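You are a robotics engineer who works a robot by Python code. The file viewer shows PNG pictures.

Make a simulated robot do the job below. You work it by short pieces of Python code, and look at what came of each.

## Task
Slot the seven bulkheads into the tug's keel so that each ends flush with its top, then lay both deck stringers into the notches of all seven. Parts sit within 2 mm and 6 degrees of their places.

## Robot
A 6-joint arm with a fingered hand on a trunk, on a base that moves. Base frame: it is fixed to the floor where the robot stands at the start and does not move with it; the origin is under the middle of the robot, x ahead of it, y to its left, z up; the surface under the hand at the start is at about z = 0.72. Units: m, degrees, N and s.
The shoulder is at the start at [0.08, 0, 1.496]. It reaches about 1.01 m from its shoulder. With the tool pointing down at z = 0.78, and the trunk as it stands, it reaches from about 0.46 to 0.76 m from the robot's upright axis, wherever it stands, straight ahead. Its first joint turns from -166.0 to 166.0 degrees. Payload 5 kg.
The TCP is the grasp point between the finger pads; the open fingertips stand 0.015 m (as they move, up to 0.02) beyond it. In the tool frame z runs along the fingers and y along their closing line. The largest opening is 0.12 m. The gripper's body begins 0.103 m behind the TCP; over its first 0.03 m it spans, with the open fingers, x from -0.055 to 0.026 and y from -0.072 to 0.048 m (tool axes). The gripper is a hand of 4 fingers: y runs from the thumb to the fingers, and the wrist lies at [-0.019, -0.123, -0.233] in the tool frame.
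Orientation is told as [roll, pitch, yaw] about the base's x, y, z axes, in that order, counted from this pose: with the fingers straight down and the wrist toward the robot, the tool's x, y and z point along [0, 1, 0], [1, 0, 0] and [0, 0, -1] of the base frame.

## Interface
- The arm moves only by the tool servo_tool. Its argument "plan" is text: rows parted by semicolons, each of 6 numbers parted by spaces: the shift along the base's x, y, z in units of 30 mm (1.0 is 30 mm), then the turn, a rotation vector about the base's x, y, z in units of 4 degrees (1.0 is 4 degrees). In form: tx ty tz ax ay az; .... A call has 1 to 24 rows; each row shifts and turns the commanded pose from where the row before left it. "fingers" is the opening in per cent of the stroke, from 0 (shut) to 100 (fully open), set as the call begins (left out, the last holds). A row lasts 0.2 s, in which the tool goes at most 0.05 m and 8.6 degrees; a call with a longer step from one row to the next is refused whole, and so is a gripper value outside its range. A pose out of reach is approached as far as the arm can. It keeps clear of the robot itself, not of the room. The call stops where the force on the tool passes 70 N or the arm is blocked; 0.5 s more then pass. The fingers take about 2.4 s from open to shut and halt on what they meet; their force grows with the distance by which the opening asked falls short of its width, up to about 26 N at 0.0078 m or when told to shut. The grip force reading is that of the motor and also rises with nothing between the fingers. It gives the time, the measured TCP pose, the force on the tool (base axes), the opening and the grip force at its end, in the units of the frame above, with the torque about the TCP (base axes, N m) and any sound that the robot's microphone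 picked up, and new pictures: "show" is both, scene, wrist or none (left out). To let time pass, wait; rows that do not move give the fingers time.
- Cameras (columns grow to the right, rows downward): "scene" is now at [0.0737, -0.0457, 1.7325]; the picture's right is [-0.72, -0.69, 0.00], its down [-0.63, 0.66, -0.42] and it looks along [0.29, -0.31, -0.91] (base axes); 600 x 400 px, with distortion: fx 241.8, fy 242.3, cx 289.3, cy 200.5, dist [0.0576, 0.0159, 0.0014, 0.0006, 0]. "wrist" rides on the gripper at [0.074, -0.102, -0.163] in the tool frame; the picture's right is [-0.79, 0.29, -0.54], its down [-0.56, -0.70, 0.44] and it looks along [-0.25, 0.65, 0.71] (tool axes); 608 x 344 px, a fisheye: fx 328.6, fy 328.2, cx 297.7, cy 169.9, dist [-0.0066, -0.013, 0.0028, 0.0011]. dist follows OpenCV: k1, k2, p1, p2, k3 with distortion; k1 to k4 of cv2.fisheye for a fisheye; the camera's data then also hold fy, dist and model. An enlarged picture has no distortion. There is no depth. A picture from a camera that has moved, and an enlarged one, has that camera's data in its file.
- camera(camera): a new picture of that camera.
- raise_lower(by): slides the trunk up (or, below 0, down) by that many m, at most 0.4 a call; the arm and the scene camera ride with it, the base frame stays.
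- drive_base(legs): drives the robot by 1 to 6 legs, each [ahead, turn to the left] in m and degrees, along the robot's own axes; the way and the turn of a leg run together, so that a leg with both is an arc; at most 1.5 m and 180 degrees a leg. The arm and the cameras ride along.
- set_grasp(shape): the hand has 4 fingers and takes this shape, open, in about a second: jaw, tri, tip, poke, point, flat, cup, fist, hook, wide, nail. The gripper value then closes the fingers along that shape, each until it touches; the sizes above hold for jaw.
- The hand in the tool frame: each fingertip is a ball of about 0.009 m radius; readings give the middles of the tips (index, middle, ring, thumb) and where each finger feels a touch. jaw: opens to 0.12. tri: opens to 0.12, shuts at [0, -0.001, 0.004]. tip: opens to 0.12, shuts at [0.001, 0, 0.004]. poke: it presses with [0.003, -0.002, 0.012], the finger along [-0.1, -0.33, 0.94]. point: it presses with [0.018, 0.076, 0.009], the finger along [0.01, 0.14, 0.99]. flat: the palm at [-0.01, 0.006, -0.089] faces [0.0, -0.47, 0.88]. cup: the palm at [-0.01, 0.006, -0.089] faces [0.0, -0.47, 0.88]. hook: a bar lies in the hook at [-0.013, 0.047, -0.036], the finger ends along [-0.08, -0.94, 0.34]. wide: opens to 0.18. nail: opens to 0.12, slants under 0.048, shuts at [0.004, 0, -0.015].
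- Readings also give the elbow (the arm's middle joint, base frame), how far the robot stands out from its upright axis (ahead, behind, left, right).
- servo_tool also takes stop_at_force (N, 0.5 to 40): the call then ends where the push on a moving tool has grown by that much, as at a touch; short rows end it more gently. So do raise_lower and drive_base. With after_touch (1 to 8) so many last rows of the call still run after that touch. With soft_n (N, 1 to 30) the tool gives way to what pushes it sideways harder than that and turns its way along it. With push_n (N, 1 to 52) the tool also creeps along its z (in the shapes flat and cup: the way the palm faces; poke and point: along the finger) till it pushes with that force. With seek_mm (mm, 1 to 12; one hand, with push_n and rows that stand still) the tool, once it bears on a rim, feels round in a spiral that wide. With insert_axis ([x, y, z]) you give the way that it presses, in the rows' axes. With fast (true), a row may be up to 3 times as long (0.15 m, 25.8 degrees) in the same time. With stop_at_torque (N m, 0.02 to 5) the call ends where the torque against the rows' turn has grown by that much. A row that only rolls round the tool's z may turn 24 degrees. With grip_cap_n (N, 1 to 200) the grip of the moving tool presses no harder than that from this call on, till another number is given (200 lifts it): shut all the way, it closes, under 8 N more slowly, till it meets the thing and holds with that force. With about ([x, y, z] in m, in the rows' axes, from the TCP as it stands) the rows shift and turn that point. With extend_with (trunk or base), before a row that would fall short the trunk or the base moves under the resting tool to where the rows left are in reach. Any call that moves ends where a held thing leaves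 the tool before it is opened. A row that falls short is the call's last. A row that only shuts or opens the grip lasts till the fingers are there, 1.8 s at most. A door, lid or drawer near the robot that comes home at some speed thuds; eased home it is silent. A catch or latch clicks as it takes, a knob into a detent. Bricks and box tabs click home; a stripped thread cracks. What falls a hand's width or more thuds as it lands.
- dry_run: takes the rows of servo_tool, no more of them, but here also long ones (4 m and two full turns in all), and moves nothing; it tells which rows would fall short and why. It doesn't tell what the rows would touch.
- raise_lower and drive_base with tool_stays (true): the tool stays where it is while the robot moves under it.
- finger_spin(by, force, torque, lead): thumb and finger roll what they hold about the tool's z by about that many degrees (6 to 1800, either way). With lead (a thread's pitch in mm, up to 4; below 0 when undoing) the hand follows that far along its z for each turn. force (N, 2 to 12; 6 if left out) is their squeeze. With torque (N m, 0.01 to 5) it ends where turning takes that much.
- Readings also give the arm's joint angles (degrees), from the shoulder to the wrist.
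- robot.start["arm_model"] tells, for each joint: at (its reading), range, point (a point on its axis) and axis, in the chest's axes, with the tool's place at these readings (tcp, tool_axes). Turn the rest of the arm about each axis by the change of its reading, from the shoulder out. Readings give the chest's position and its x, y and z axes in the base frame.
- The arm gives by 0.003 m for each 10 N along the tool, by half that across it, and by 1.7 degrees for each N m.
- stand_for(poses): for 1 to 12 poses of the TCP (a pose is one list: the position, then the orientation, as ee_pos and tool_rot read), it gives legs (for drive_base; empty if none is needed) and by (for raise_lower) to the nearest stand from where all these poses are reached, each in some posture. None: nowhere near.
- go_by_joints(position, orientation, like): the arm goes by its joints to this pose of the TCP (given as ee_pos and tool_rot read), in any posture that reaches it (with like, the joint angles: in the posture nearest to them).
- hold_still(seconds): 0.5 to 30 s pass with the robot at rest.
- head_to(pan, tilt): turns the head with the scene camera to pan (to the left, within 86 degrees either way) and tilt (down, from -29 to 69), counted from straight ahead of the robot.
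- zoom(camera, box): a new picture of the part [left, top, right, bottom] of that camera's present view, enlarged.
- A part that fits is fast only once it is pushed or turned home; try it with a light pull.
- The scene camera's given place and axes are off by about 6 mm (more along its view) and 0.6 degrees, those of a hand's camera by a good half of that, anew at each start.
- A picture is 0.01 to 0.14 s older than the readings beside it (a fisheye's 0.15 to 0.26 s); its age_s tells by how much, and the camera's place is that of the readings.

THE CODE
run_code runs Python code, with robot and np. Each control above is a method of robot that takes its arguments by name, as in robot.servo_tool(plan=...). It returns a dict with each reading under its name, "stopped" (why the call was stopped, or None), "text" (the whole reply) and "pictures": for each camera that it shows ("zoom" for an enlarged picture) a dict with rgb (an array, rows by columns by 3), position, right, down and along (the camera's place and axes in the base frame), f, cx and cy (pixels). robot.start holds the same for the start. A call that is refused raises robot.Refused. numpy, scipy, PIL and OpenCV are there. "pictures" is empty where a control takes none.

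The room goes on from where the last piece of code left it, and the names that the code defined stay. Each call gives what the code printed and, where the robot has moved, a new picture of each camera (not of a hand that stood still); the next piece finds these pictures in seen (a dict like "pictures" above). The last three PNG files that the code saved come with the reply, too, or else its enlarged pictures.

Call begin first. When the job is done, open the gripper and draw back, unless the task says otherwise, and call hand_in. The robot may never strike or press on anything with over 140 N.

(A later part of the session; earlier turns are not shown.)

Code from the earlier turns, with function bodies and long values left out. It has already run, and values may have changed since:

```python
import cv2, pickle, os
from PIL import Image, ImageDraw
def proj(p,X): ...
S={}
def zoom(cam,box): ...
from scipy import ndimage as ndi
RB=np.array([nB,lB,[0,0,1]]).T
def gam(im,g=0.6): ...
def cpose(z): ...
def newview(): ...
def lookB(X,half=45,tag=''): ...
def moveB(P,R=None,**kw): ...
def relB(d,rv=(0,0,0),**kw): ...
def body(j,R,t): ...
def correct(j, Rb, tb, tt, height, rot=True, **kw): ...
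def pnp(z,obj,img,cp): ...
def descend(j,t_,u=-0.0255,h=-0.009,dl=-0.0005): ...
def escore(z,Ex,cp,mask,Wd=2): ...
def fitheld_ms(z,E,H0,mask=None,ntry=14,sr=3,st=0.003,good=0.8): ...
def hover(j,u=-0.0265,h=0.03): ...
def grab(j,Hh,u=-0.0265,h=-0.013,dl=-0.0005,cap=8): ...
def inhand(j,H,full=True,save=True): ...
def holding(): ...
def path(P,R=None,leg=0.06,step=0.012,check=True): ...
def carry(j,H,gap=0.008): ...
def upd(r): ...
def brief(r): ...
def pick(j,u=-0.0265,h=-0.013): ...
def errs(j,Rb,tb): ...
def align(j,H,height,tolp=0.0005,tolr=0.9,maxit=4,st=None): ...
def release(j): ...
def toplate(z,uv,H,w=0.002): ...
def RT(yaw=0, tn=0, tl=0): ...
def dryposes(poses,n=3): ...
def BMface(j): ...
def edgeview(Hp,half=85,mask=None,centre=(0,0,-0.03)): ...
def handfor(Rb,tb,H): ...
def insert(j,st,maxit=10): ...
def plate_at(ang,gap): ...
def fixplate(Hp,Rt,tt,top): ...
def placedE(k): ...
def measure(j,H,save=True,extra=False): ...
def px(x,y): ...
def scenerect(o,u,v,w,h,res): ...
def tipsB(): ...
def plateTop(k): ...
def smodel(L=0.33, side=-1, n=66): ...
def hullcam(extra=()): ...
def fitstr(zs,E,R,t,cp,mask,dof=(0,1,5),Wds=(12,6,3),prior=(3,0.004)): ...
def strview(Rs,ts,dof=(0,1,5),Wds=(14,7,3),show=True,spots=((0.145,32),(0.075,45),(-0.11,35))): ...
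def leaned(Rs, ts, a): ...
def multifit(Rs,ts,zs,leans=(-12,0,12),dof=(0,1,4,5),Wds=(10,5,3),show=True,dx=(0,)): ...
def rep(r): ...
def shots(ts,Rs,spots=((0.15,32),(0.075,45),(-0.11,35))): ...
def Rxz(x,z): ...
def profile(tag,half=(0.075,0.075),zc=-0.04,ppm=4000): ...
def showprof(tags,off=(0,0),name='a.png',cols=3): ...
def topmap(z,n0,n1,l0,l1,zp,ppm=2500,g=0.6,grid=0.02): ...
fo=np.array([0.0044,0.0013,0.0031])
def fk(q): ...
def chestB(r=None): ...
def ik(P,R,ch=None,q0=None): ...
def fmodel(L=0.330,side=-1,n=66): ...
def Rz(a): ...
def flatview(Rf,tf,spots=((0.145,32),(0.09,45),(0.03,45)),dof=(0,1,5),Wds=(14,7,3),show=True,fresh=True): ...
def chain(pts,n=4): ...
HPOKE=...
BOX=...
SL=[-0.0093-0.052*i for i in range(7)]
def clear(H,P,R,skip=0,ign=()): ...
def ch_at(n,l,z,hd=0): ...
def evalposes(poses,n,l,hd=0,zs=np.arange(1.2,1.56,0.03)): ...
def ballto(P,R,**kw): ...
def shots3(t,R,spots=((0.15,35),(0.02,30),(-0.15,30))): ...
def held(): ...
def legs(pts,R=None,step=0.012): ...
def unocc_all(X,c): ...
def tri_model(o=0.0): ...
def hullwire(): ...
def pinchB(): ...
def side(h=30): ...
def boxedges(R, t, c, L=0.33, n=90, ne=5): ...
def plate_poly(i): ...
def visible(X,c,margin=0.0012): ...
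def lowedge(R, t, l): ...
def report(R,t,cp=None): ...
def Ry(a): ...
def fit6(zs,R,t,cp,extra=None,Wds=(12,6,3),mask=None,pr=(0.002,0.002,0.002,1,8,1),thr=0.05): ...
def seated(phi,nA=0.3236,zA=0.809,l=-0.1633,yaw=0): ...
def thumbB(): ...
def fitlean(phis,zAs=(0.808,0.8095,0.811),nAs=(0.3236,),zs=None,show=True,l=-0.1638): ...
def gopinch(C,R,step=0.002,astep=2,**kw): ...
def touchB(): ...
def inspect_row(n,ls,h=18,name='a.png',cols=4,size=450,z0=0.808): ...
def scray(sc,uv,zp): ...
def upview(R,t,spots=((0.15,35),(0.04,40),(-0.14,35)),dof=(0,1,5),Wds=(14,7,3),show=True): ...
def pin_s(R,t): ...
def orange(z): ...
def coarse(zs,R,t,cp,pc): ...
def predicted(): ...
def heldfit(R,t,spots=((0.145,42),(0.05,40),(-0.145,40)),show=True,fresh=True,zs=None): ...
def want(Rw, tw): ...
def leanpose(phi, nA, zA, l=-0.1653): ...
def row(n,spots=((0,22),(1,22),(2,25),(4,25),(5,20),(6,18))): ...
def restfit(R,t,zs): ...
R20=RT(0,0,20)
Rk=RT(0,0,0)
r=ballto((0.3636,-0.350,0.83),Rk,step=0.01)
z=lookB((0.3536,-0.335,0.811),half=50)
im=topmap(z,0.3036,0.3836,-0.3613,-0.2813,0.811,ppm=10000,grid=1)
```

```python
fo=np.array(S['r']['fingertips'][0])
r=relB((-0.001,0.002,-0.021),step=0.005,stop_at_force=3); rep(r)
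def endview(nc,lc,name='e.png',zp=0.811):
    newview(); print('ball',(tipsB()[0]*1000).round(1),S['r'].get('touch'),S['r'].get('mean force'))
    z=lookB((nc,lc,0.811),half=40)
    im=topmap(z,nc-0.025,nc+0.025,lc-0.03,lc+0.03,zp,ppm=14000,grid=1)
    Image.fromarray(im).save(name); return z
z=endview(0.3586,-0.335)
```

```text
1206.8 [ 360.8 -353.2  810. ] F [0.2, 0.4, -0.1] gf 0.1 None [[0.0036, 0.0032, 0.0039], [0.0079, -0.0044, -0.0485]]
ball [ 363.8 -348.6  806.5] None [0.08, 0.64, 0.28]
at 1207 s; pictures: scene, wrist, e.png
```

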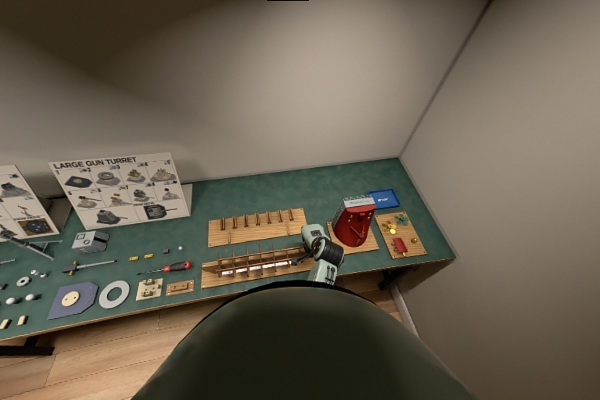

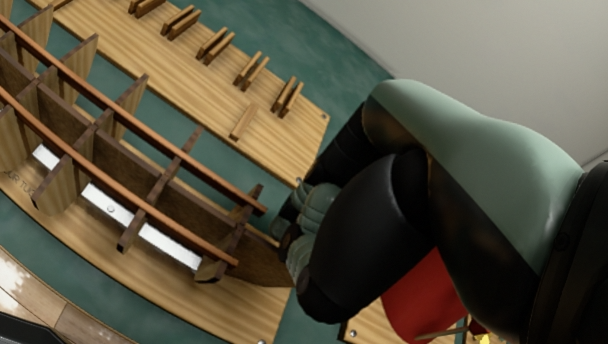

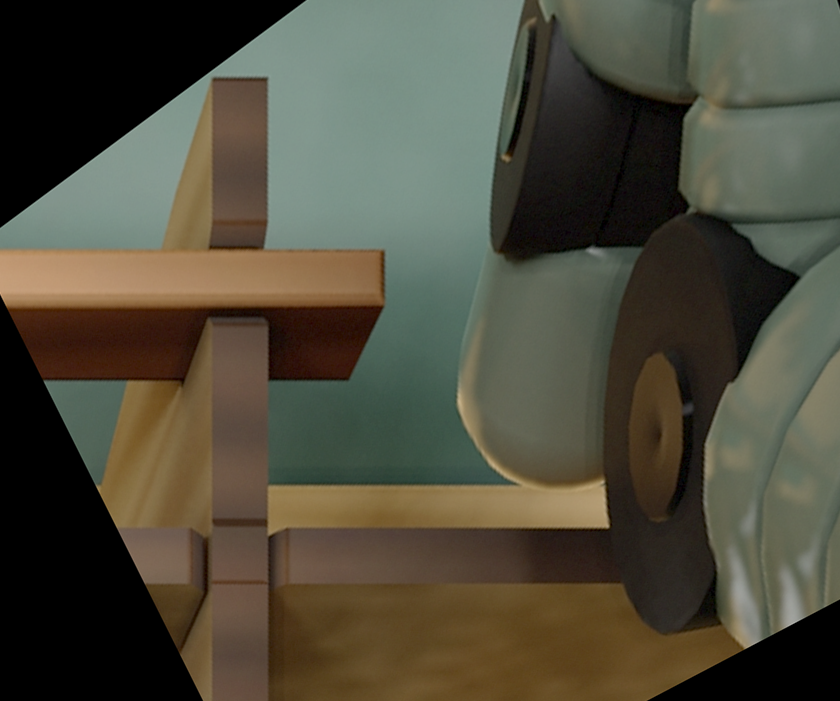

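```python
r=relB((0.001,0.0055,0.001),step=0.002,stop_at_force=3); rep(r)
z=endview(0.3586,-0.335)
```

```text
1208.3 [ 361.2 -347.6  811.7] F [0.0, -0.4, -0.3] gf 0.1 None [[0.0036, 0.0032, 0.0039], [0.0079, -0.0044, -0.0485]]
ball [ 364.4 -343.1  807.6] None [0.16, -0.04, 0.1]
at 1209 s; pictures: scene, wrist, e.png
```

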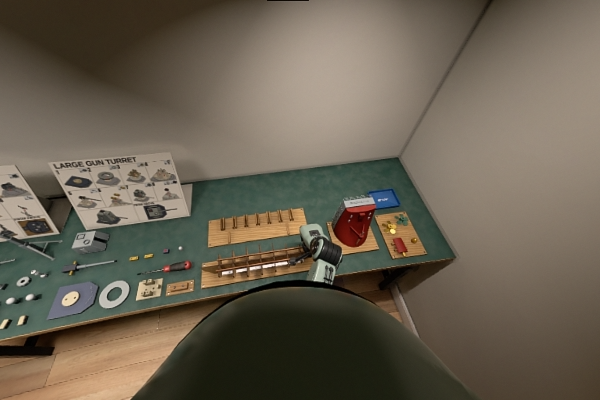

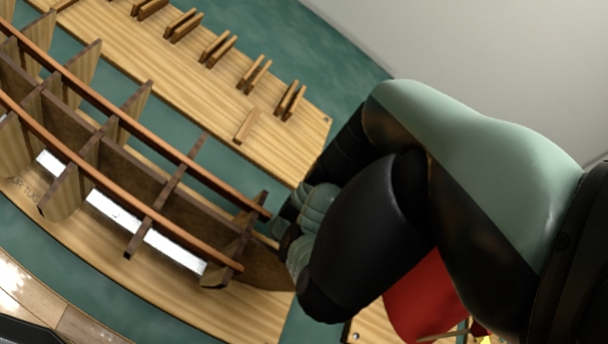

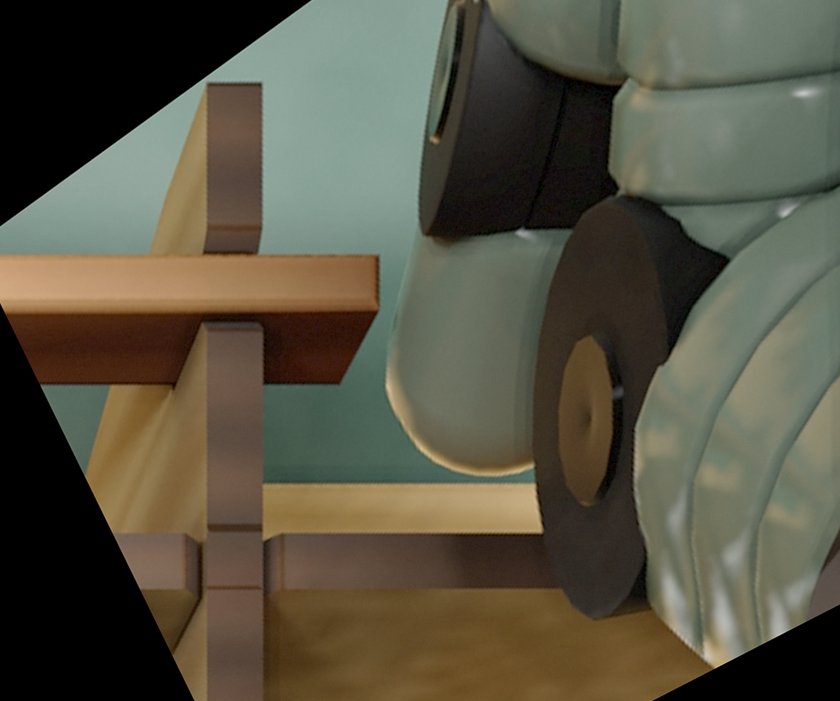

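```python
r=relB((0,0.0018,0),step=0.0006,stop_at_force=3); rep(r)
z=endview(0.3586,-0.335)
```

```text
1209.6 [ 362.3 -345.7  811. ] F [0.0, -0.3, 0.0] gf 0.0 None [[0.0036, 0.0032, 0.0039], [0.0079, -0.0044, -0.0485]]
ball [ 364.6 -341.8  807.4] None [0.13, 0.24, 0.29]
at 1210 s; pictures: scene, wrist, e.png
```

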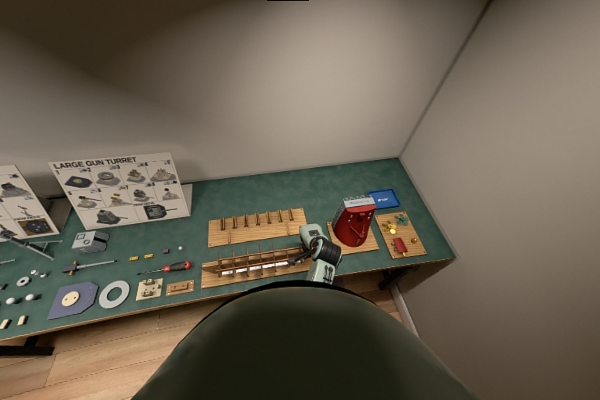

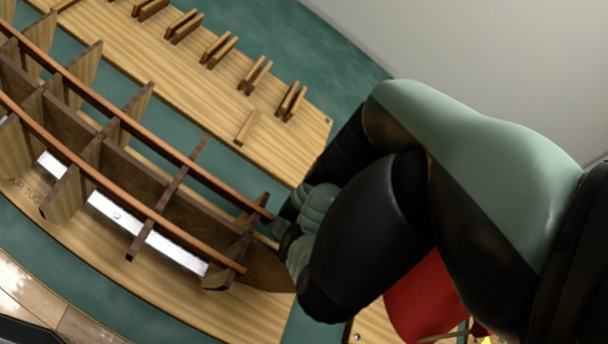

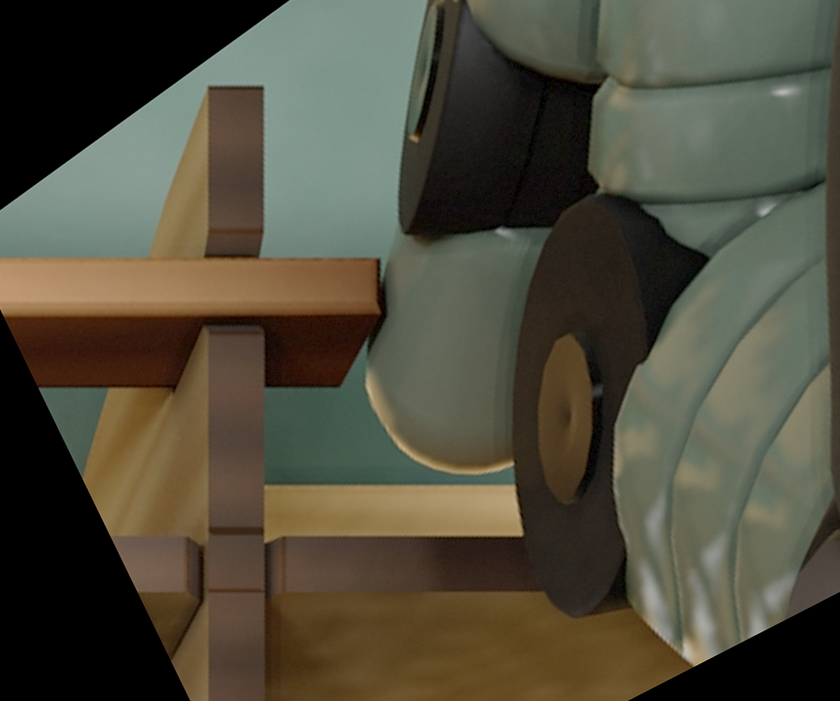

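```python
r=relB((0,0.0012,0),step=0.0004,stop_at_force=3); rep(r)
z=endview(0.3586,-0.335)
```

```text
1211.0 [ 362.9 -344.   812.9] F [0.7, -0.4, 0.0] gf 0.1 None [[0.0036, 0.0032, 0.0039], [0.0079, -0.0044, -0.0485]]
ball [ 365.5 -339.7  808.8] None [0.04, -0.34, 0.02]
at 1212 s; pictures: scene, wrist, e.png
```

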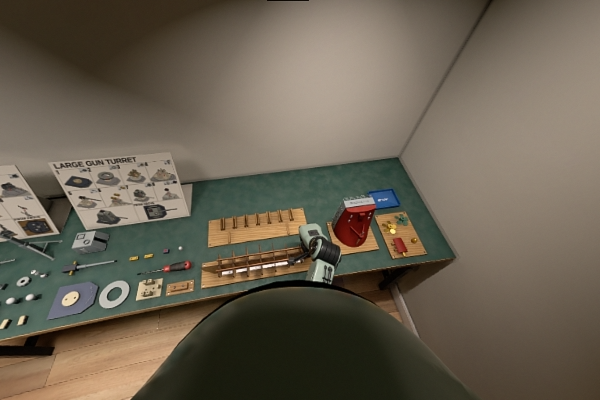

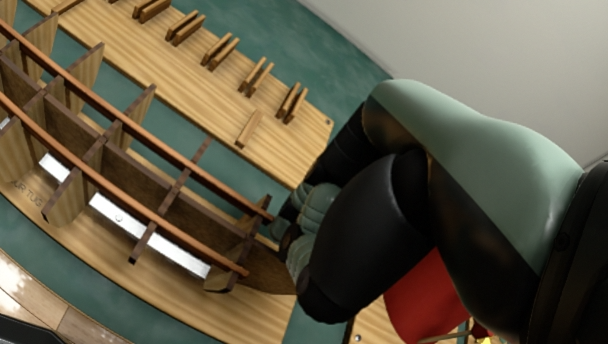

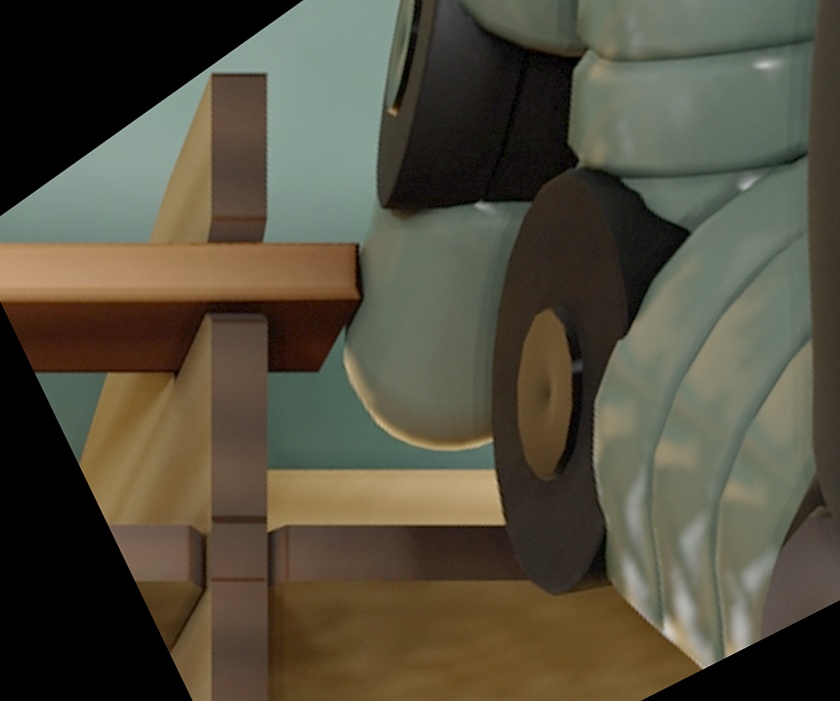

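```python
r=relB((0,-0.007,0),step=0.002); rep(r)
z=endview(0.3586,-0.335,'e1.png')
r=relB((0,0,0.055),step=0.01); rep(r)
Rn=RT(0,0,-5)
P1=np.array((0.3236,0.020,0.862)); 
print(dryposes([(P1-Rn@fo,Rn),(P1-Rn@fo-np.array([0,0,0.055]),Rn)]))
print(clear(HPOKE,np.array((0.3236,0.020,0.807))-Rn@fo,Rn), list(BOX))
```

```text
1212.5 [ 362.1 -350.2  812.6] F [0.1, 0.5, 0.5] gf 0.1 None [[0.0036, 0.0032, 0.0039], [0.0079, -0.0044, -0.0485]]
ball [ 364.3 -346.2  808. ] None [-0.11, -0.23, -0.23]
1214.6 [ 362.4 -351.4  867.7] F [-0.6, 0.4, -0.3] gf 0.1 None [[0.0036, 0.0032, 0.0039], [0.0079, -0.0044, -0.0485]]
would fall short: row 1, 2, 3, 4, 5, 6 (row 1: the arm would meet the robot's body; short by 0.007 m and 0.0 degrees; another posture of the arm reaches the last pose; with extend_with the robot looks for a place from which the rows are in reach)
(np.float64(0.008946394903843758), 'keel', 2) ['keel', 'kboard', 'rboard', 'rails', 'frig', 'fboard', 'rest0', 'rest1', 'mat', 'b0', 'bl0', 'b1', 'bl1', 'b2', 'bl2', 'b3', 'bl3', 'b4', 'bl4', 'b5', 'bl5', 'b6', 'bl6', 'bench', 'str1', 'str2']
at 1215 s; pictures: scene, wrist, e1.png
```

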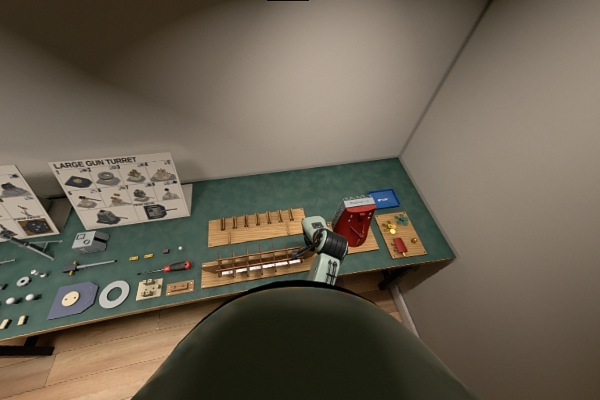

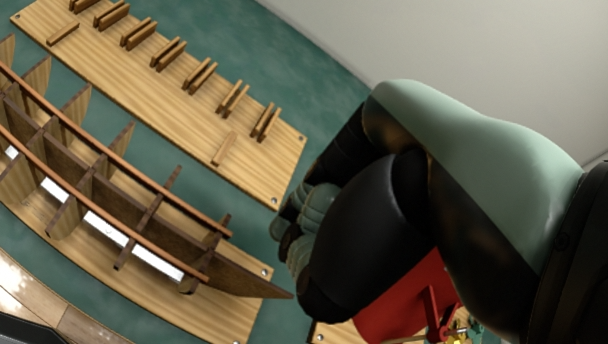

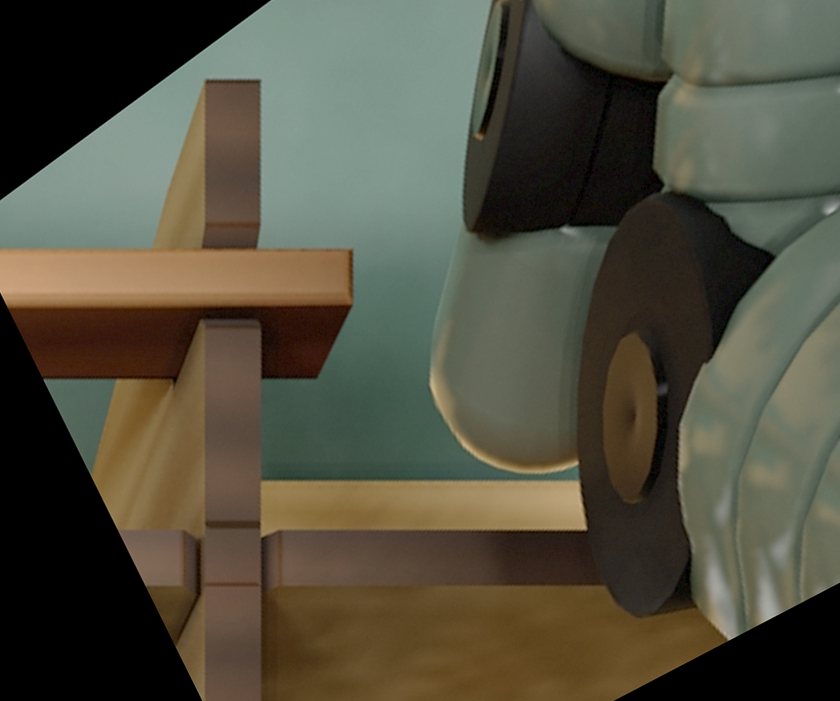

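```python
r=relB((0,0,0.02),step=0.01)
r=upd(robot.drive_base(legs=[[-0.07,0]])); rep(r); print(r['robot x, y, heading'])
Rn=RT(0,0,0)
P1=np.array((0.3236,0.022,0.875))
print(dryposes([(P1-Rn@fo,Rn),(P1-Rn@fo-np.array([0,0,0.068]),Rn),(P1-Rn@fo-np.array([0,0.015,0.068]),Rn)],n=5))
print(clear(HPOKE,np.array((0.3236,0.022,0.807))-Rn@fo,Rn), ik(np.array((0.3236,0.022,0.807))-Rn@fo,Rn))
```

```text
1216.5 [ 296.5 -339.7  885.3] F [0.6, -0.1, -0.3] gf 0.0 None [[0.0036, 0.0032, 0.0039], [0.0079, -0.0044, -0.0485]]
[-0.2115, -0.1577, -19.0]
every row is in reach
(np.float64(0.007913783333894248), 'keel', 2) (array([-43.,  -3.,   0.,  97., -22., -64.,  38.]), 0.0, 50, array([[-0.0978, -0.2005,  1.5725],
       [-0.0981, -0.2005,  1.4675],
       [-0.1042, -0.2042,  1.3456],
       [-0.0863, -0.1915,  1.0588],
       [ 0.006 , -0.1295,  1.0278],
       [ 0.1975, -0.0011,  1.0439],
       [ 0.2397, -0.0011,  0.9881]]))
at 1216 s; pictures: scene, wrist
```

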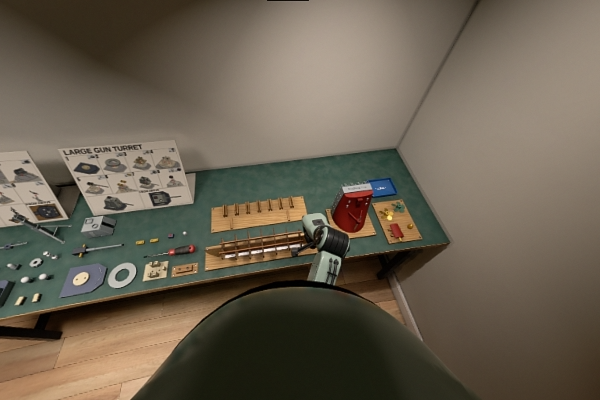

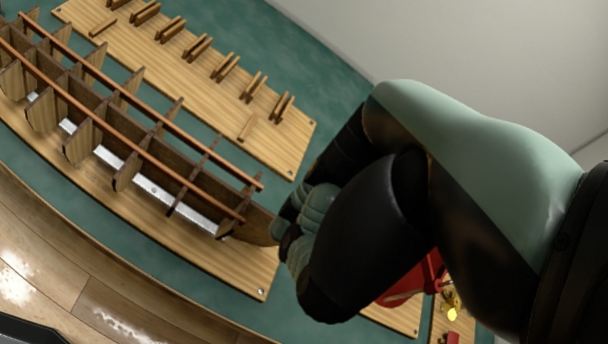

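```python
r=ballto((0.3236,0.022,0.878),Rn,step=0.02); rep(r)
r=ballto((0.3236,0.022,0.835),Rn,step=0.01); rep(r)
z=endview(0.3286,0.003)
```

```text
1220.5 [316.4  19.5 883.4] F [0.9, -0.1, 0.9] gf 0.0 None [[0.0036, 0.0032, 0.0039], [0.0079, -0.0044, -0.0485]]
1222.0 [319.7  18.5 839.1] F [0.7, 0.0, -0.4] gf 0.0 None [[0.0036, 0.0032, 0.0039], [0.0079, -0.0044, -0.0485]]
ball [322.9  23.3 835.8] None [-0.07, -0.16, -0.21]
at 1222 s; pictures: scene, wrist, e.png
```

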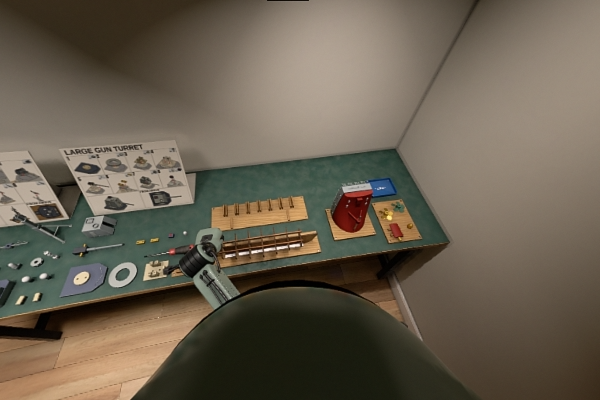

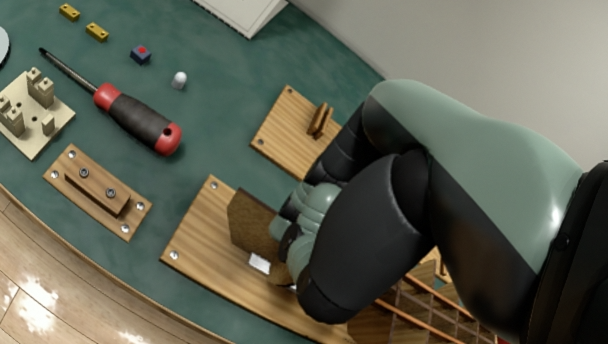

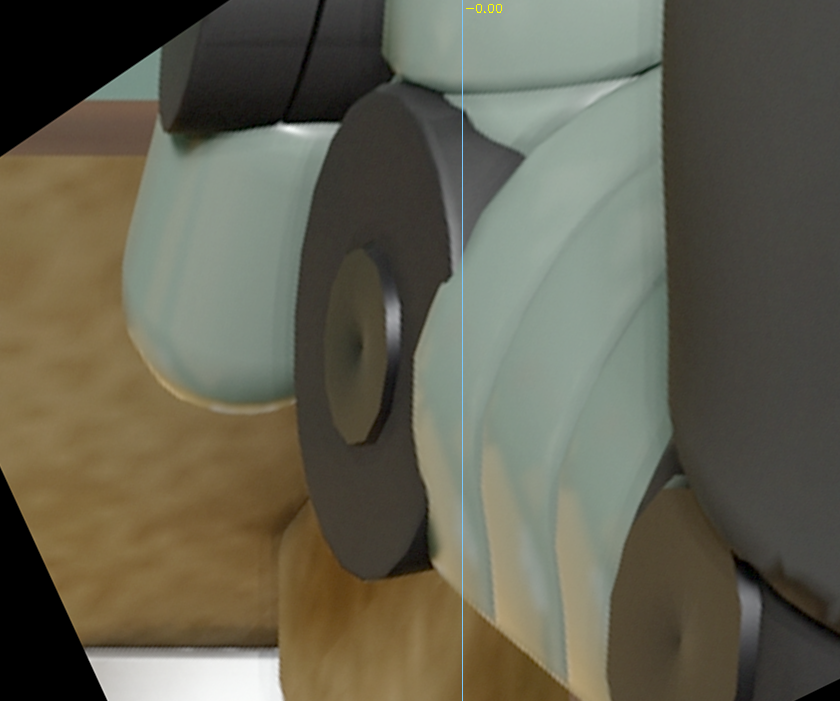

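```python
r=relB((0.0005,-0.003,-0.028),step=0.005,stop_at_force=3); rep(r)
newview(); print((tipsB()[0]*1000).round(1))
def scz(X,half=25):
    p=robot.camera(camera='scene')['pictures']['scene']
    u,v=proj(p,RB@np.array(X))[0]
    return zoom('scene',[u-half*1.5,v-half,u+half*1.5,v+half])
def scmap(z,n0,n1,l0,l1,zp,ppm=8000):
    ns=np.arange(n1,n0,-1/ppm); ls=np.arange(l1,l0,-1/ppm); L,N=np.meshgrid(ls,ns)
    uv=proj(z,np.c_[N.ravel(),L.ravel(),np.full(N.size,zp)]@RB.T).astype(np.float32)
    return cv2.remap(gam(z['rgb'],0.6),uv[:,0].reshape(N.shape),uv[:,1].reshape(N.shape),cv2.INTER_CUBIC)
zs0=scz((0.34,-0.32,0.811),half=20)
print(zs0['f'],zs0['rgb'].shape)
m0=scmap(zs0,0.29,0.39,-0.37,-0.27,0.811)
Image.fromarray(m0).save('sc0.png')
```

```text
1224.2 [319.4  16.  810.5] F [0.3, -0.4, 0.3] gf 0.1 None [[0.0036, 0.0032, 0.0039], [0.0079, -0.0044, -0.0485]]
[322.6  20.7 806.5]
2409.0 (396, 600, 3)
at 1225 s; pictures: scene, wrist, sc0.png
```

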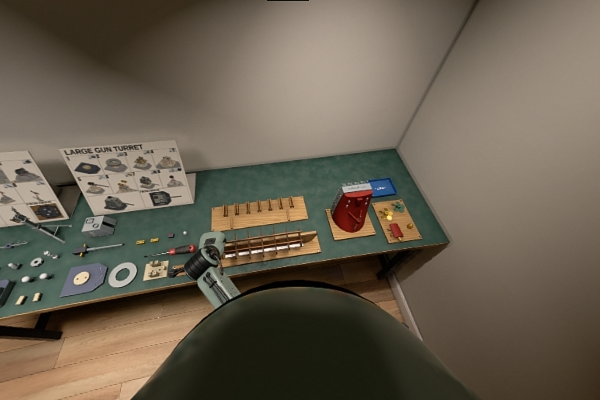

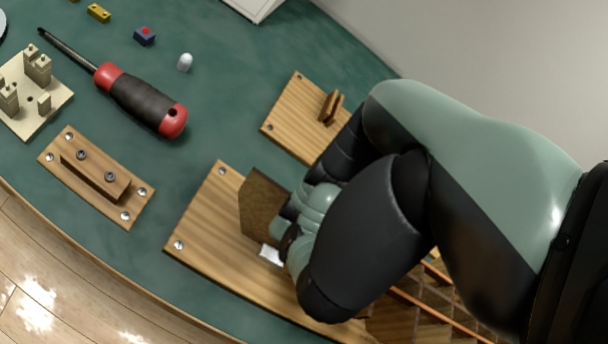

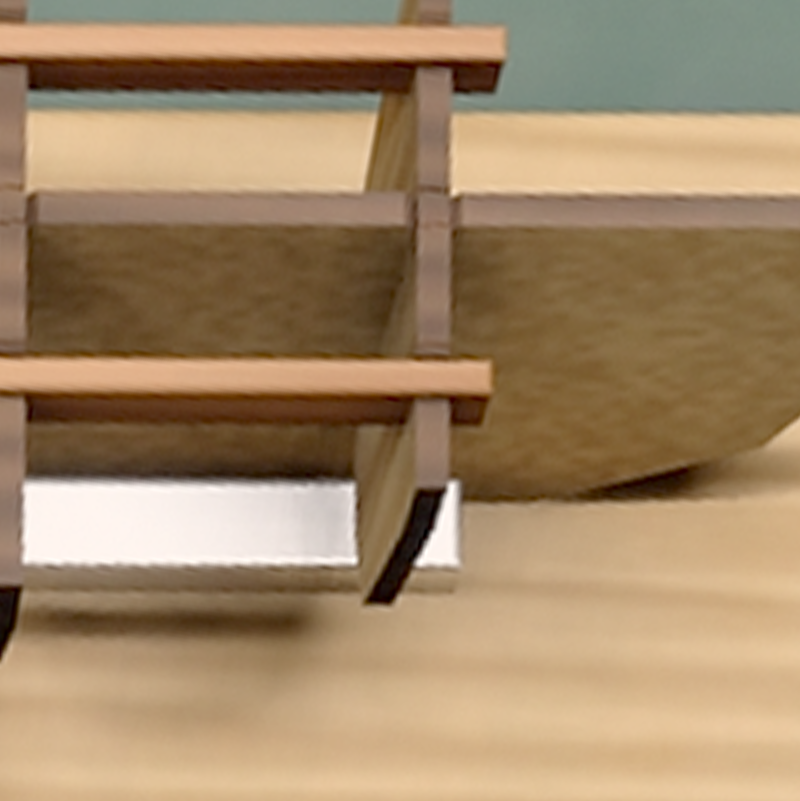

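```python
def overh(name='sc1.png'):
    z=scz((0.34,-0.32,0.811),half=20); m=scmap(z,0.29,0.39,-0.37,-0.27,0.811); Image.fromarray(m[:520,250:650]).resize((800,1040)).save(name)
    f=m.astype(float); g=f[...,2]
    # near stringer top band
    col=g[300:450,150:350].mean(1); yc=300+int(np.argmax(np.convolve(col,np.ones(24),'same')))
    pr=ndi.gaussian_filter1d(g[yc-8:yc+8].mean(0),2,order=1); xe=460+np.argmin(pr[460:540])
    pb=ndi.gaussian_filter1d(g[yc+45:yc+90].mean(0),2,order=1); xl=395+np.argmax(pb[395:435]); xr=435+np.argmin(pb[435:470])
    print('yc',yc,'end',xe,'bulkhead',xl,xr,'overhang mm',(xe-(xl+xr)/2)/8)
overh()
r=relB((0.001,-0.0082,0.0005),step=0.002,stop_at_force=3); rep(r); newview(); print((tipsB()[0]*1000).round(1))
overh()
```

```text
yc 374 end 490 bulkhead 416 449 overhang mm 7.1875
1226.0 [321.5   8.2 811.7] F [0.1, 0.1, -0.1] gf 0.1 None [[0.0036, 0.0032, 0.0039], [0.0079, -0.0044, -0.0485]]
[324.2  12.1 808. ]
yc 374 end 491 bulkhead 416 450 overhang mm 7.25
at 1226 s; pictures: scene, wrist, sc1.png
```

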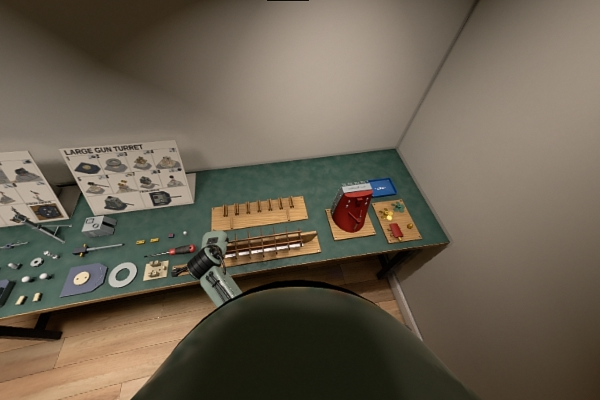

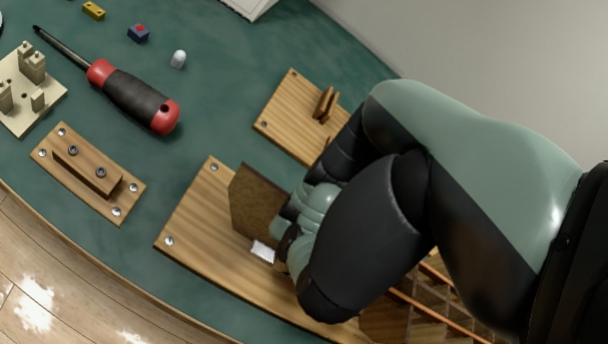

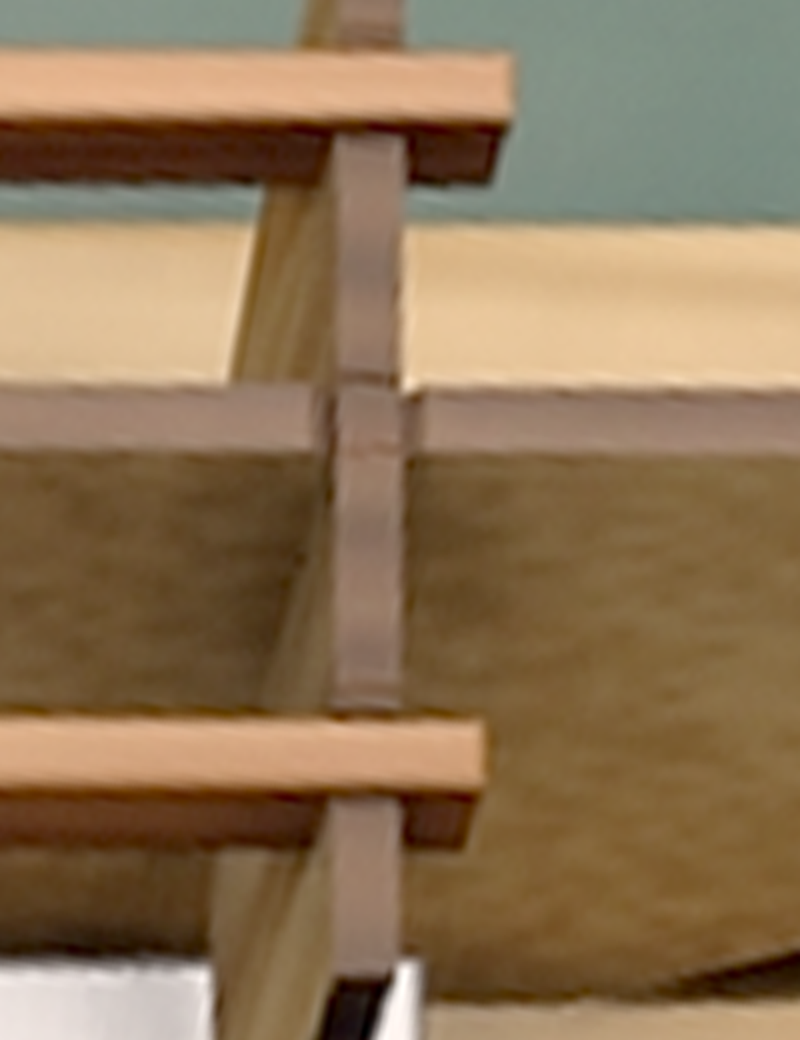

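```python
def overh(name='sc1.png'):
    z=scz((0.34,-0.32,0.811),half=20); m=scmap(z,0.29,0.39,-0.37,-0.27,0.811); Image.fromarray(m[:520,250:650]).resize((800,1040)).save(name)
    f=m.astype(float); g=f[...,2]
    col=g[300:450,150:350].mean(1); yc=300+int(np.argmax(np.convolve(col,np.ones(24),'same')))
    pr=ndi.gaussian_filter1d(g[yc-8:yc+8].mean(0),2,order=1); xe=460+np.argmin(pr[460:540])
    pb=ndi.gaussian_filter1d(g[yc+45:yc+90].mean(0),2,order=1); xl=395+np.argmax(pb[395:435]); xr=435+np.argmin(pb[435:470])
    o=(xe-(xl+xr)/2)/8; print('yc',yc,'end',xe,'bulkhead',xl,xr,'overhang mm',o); return o
for k in range(6):
    r=relB((0,-0.0007,0),step=0.00035,stop_at_force=3); newview(); print((tipsB()[0]*1000).round(1),S['r']['mean force'],S['r'].get('touch'))
    o=overh()
    if o>8.3 or r['stopped']: break
```

```text
[324.8  11.1 807.7] [0.34, 0.04, -0.1] None
yc 375 end 490 bulkhead 415 449 overhang mm 7.25
[324.9  11.1 807.7] [0.11, -0.26, 0.0] None
yc 374 end 491 bulkhead 416 450 overhang mm 7.25
[325.2  10.3 807.1] [0.08, 0.48, 0.08] None
yc 375 end 493 bulkhead 416 449 overhang mm 7.5625
[324.8   9.6 807.3] [-0.16, 0.31, 0.07] None
yc 374 end 500 bulkhead 416 450 overhang mm 8.375
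at 1231 s; pictures: scene, wrist, sc1.png
```

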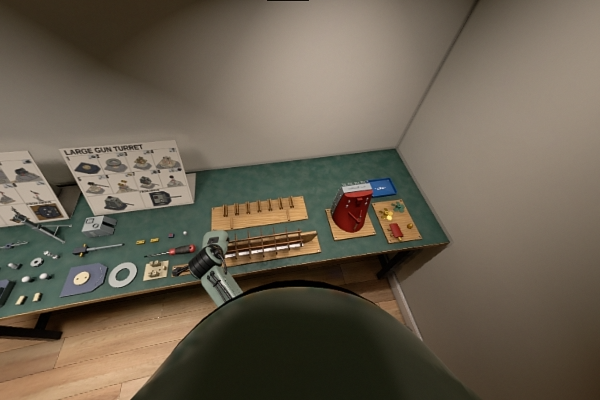

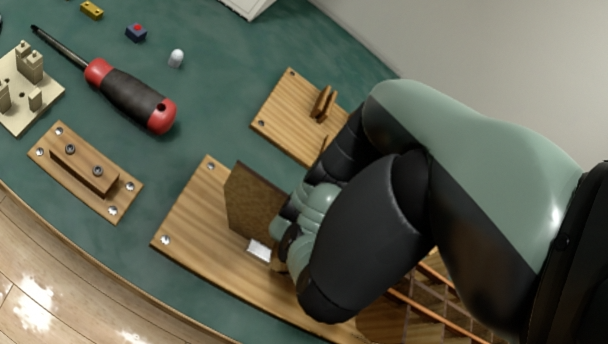

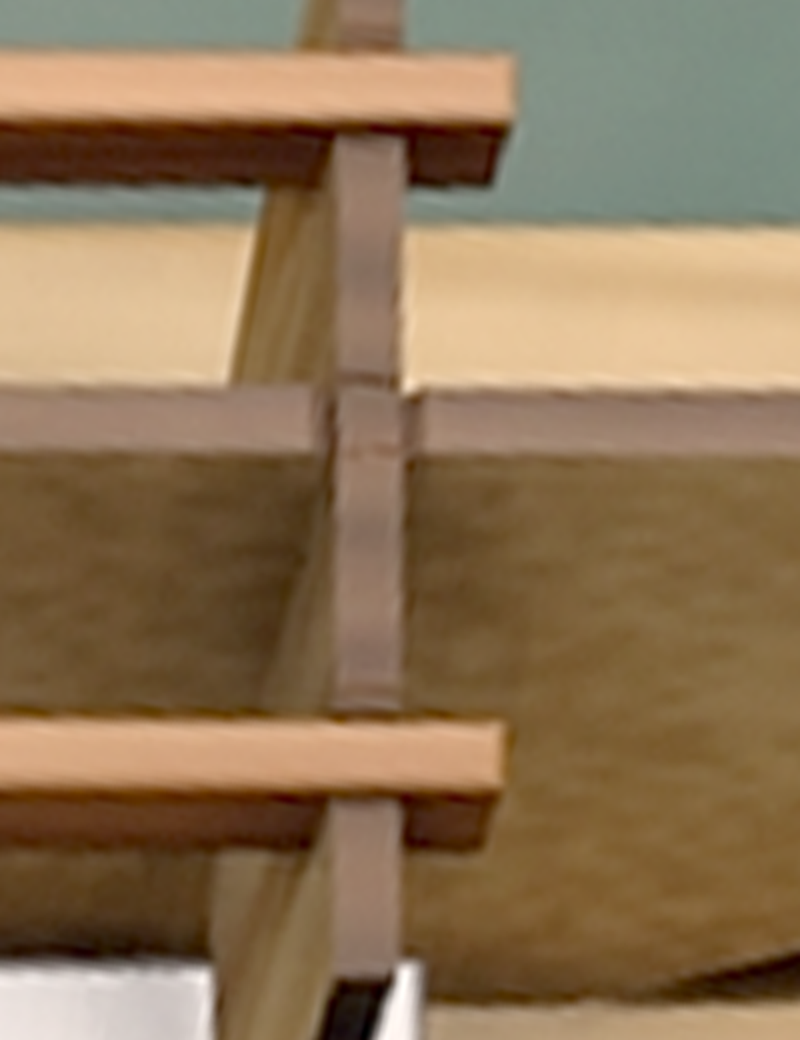

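```python
r=relB((0,0.008,0),step=0.002); rep(r); overh()
r=relB((0,0,0.07),step=0.01); rep(r)
r=moveB((0.3767,-0.0797,0.875),RT(0,0,20),step=0.015,astep=4); rep(r)
newview()
z=lookB((0.3436,-0.0093,0.811),half=50)
im=topmap(z,0.2936,0.3936,-0.0493,0.0307,0.811,ppm=10000,grid=1)
Image.fromarray(im).save('lend.png')
```

```text
1231.9 [320.4  13.2 811.8] F [-0.6, 0.1, 0.4] gf 0.0 None [[0.0036, 0.0032, 0.0039], [0.0079, -0.0044, -0.0485]]
yc 374 end 500 bulkhead 415 449 overhang mm 8.5
1233.9 [322.1  12.4 882. ] F [0.6, 0.5, -0.3] gf 0.0 None [[0.0036, 0.0032, 0.0039], [0.0079, -0.0044, -0.0485]]
1235.8 [376.5 -79.2 875.6] F [0.1, 0.3, -0.2] gf 0.0 None [[0.0036, 0.0032, 0.0039], [0.0079, -0.0044, -0.0485]]
at 1236 s; pictures: scene, wrist, sc1.png, lend.png
```

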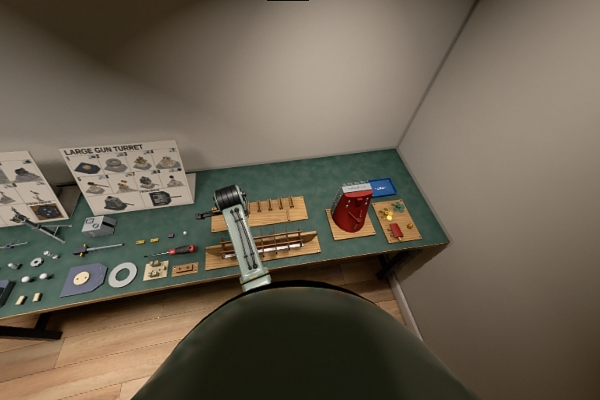

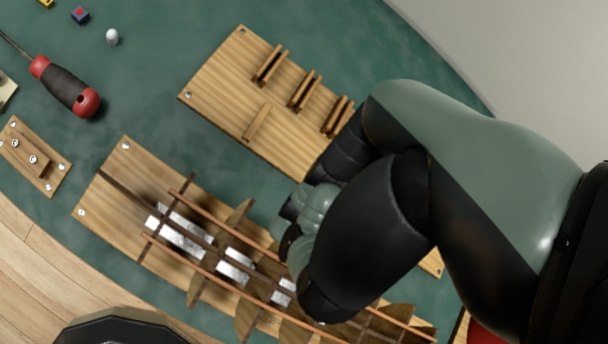

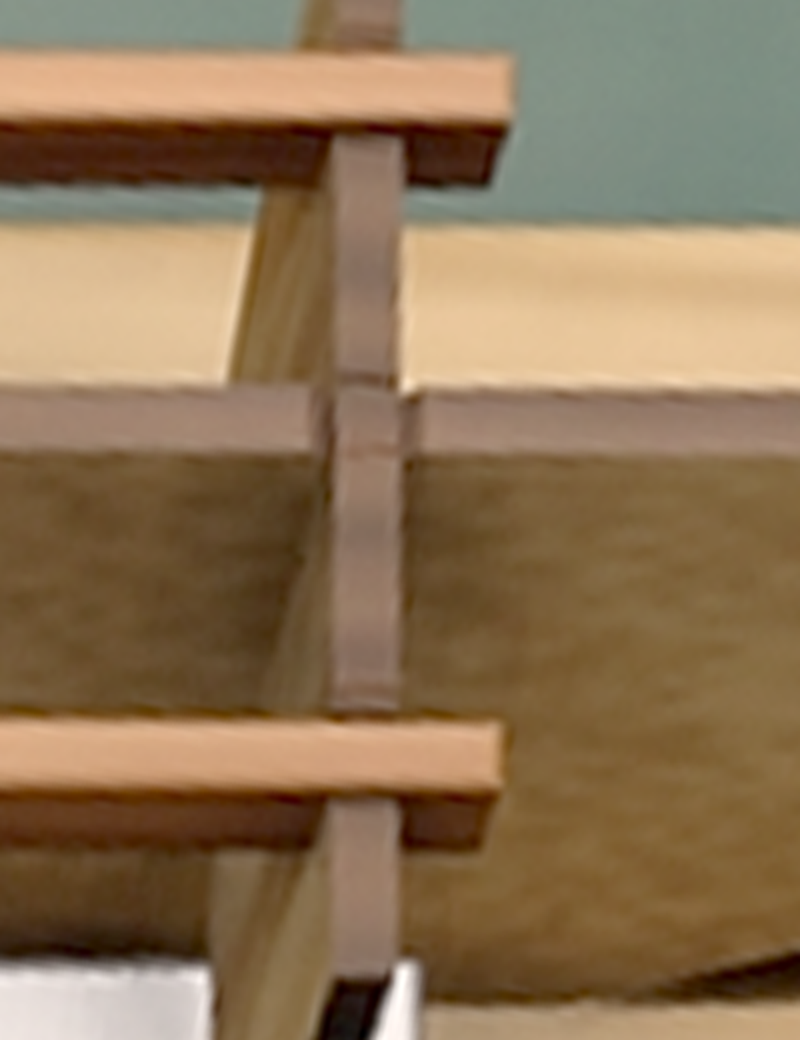

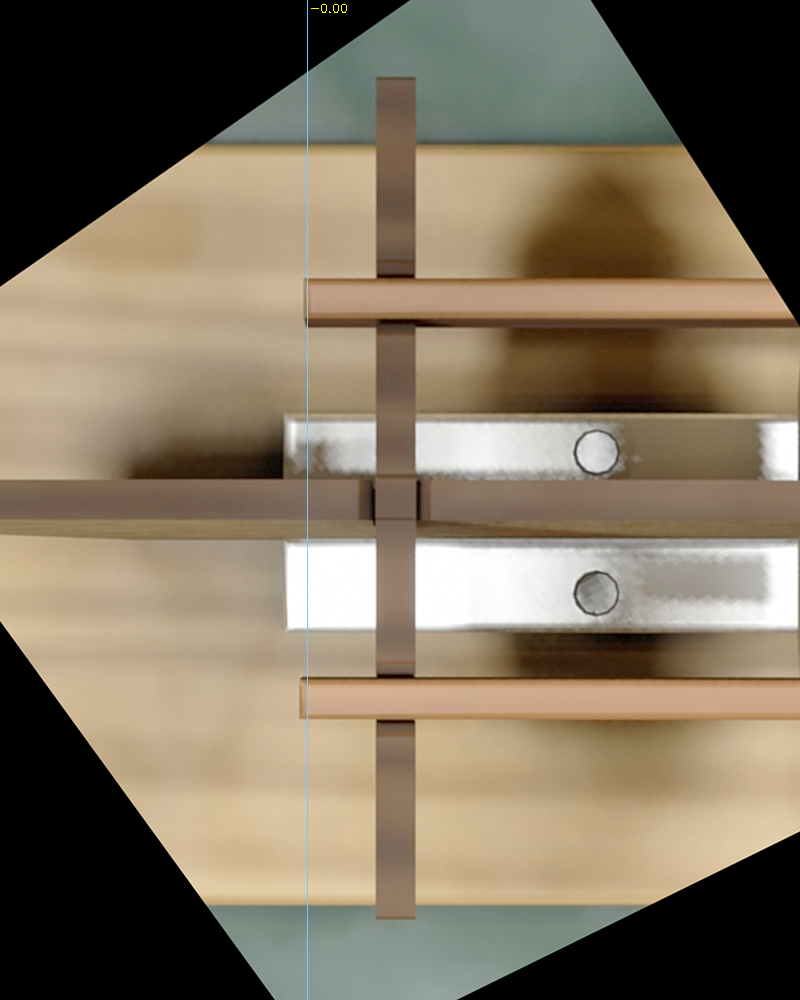

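```python
Rv=RT(0,0,-10)
PP=[(0.315,-0.20,0.865),(0.315,-0.36,0.865)]
print(dryposes([(p,Rv) for p in PP],n=5))
print([clear(HPOKE,np.array(p),Rv) for p in PP])
```

```text
would fall short: row 5 (row 5: the arm would meet the robot's body; short by 0.003 m and 1.0 degrees; another posture of the arm reaches the last pose; with extend_with the robot looks for a place from which the rows are in reach)
[(np.float64(0.0424719376071729), 'str1', 0), (np.float64(0.04803621892794244), 'keel', 0)]
at 1236 s; pictures: scene, wrist
```

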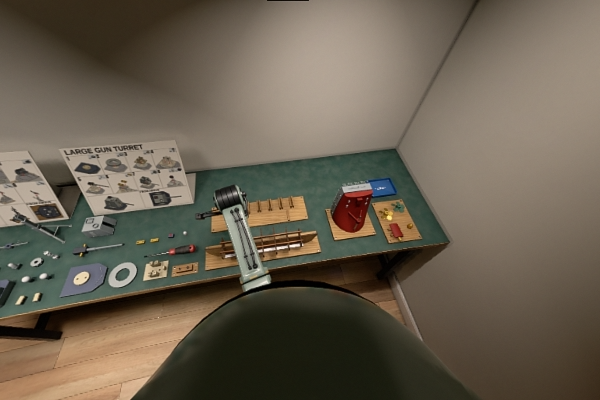

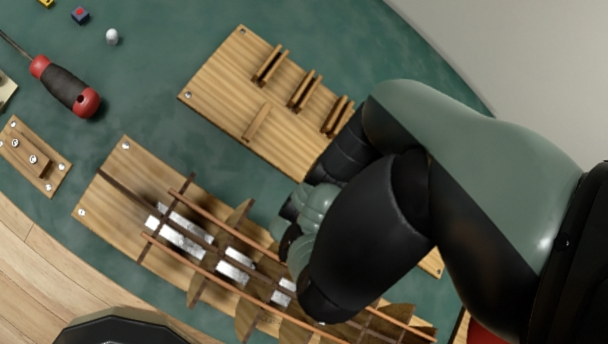

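```python
r=upd(robot.drive_base(legs=[[-0.08,0]])); rep(r)
Rv=RT(0,0,-15)
PP=[(0.305,-0.19,0.86),(0.305,-0.355,0.86)]
d=dryposes([(p,Rv) for p in PP],n=5); print(d, [clear(HPOKE,np.array(p),Rv) for p in PP])
assert 'every row' in d
def strip(i):
    z=lookB((0.3436,SL[i],0.811),half=52)
    im=topmap(z,0.2786,0.4086,SL[i]-0.017,SL[i]+0.017,0.811,ppm=7000,grid=1)
    return im
strips=[]
for p,ii in zip(PP,[(0,1,2,3),(4,5,6)]):
    r=moveB(p,Rv,step=0.015,astep=4); rep(r); newview(); print(cpose(S['w'])[1])
    strips.append([strip(i) for i in ii])
Image.fromarray(np.hstack([s[:905,:235] for s in strips[0]])).save('sa.png'); Image.fromarray(np.hstack([s[:905,:235] for s in strips[1]])).save('sb.png')
```

```text
1237.5 [299.8 -66.7 873.8] F [0.2, -0.5, 0.1] gf 0.0 None [[0.0036, 0.0032, 0.0039], [0.0079, -0.0044, -0.0485]]
every row is in reach [(np.float64(0.03968362105642968), 'str1', 0), (np.float64(0.04401976008212449), 'str1', 0)]
1239.9 [ 302.1 -190.2  862.2] F [0.2, 0.6, -0.1] gf 0.0 None [[0.0036, 0.0032, 0.0039], [0.0079, -0.0044, -0.0485]]
[ 0.1573 -0.119   0.9946]
1243.1 [ 303.9 -356.4  858.4] F [-0.2, -0.4, 0.2] gf 0.1 None [[0.0036, 0.0032, 0.0039], [0.0079, -0.0044, -0.0485]]
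[ 0.16   -0.2848  0.9918]
at 1244 s; pictures: scene, wrist, sa.png, sb.png
```

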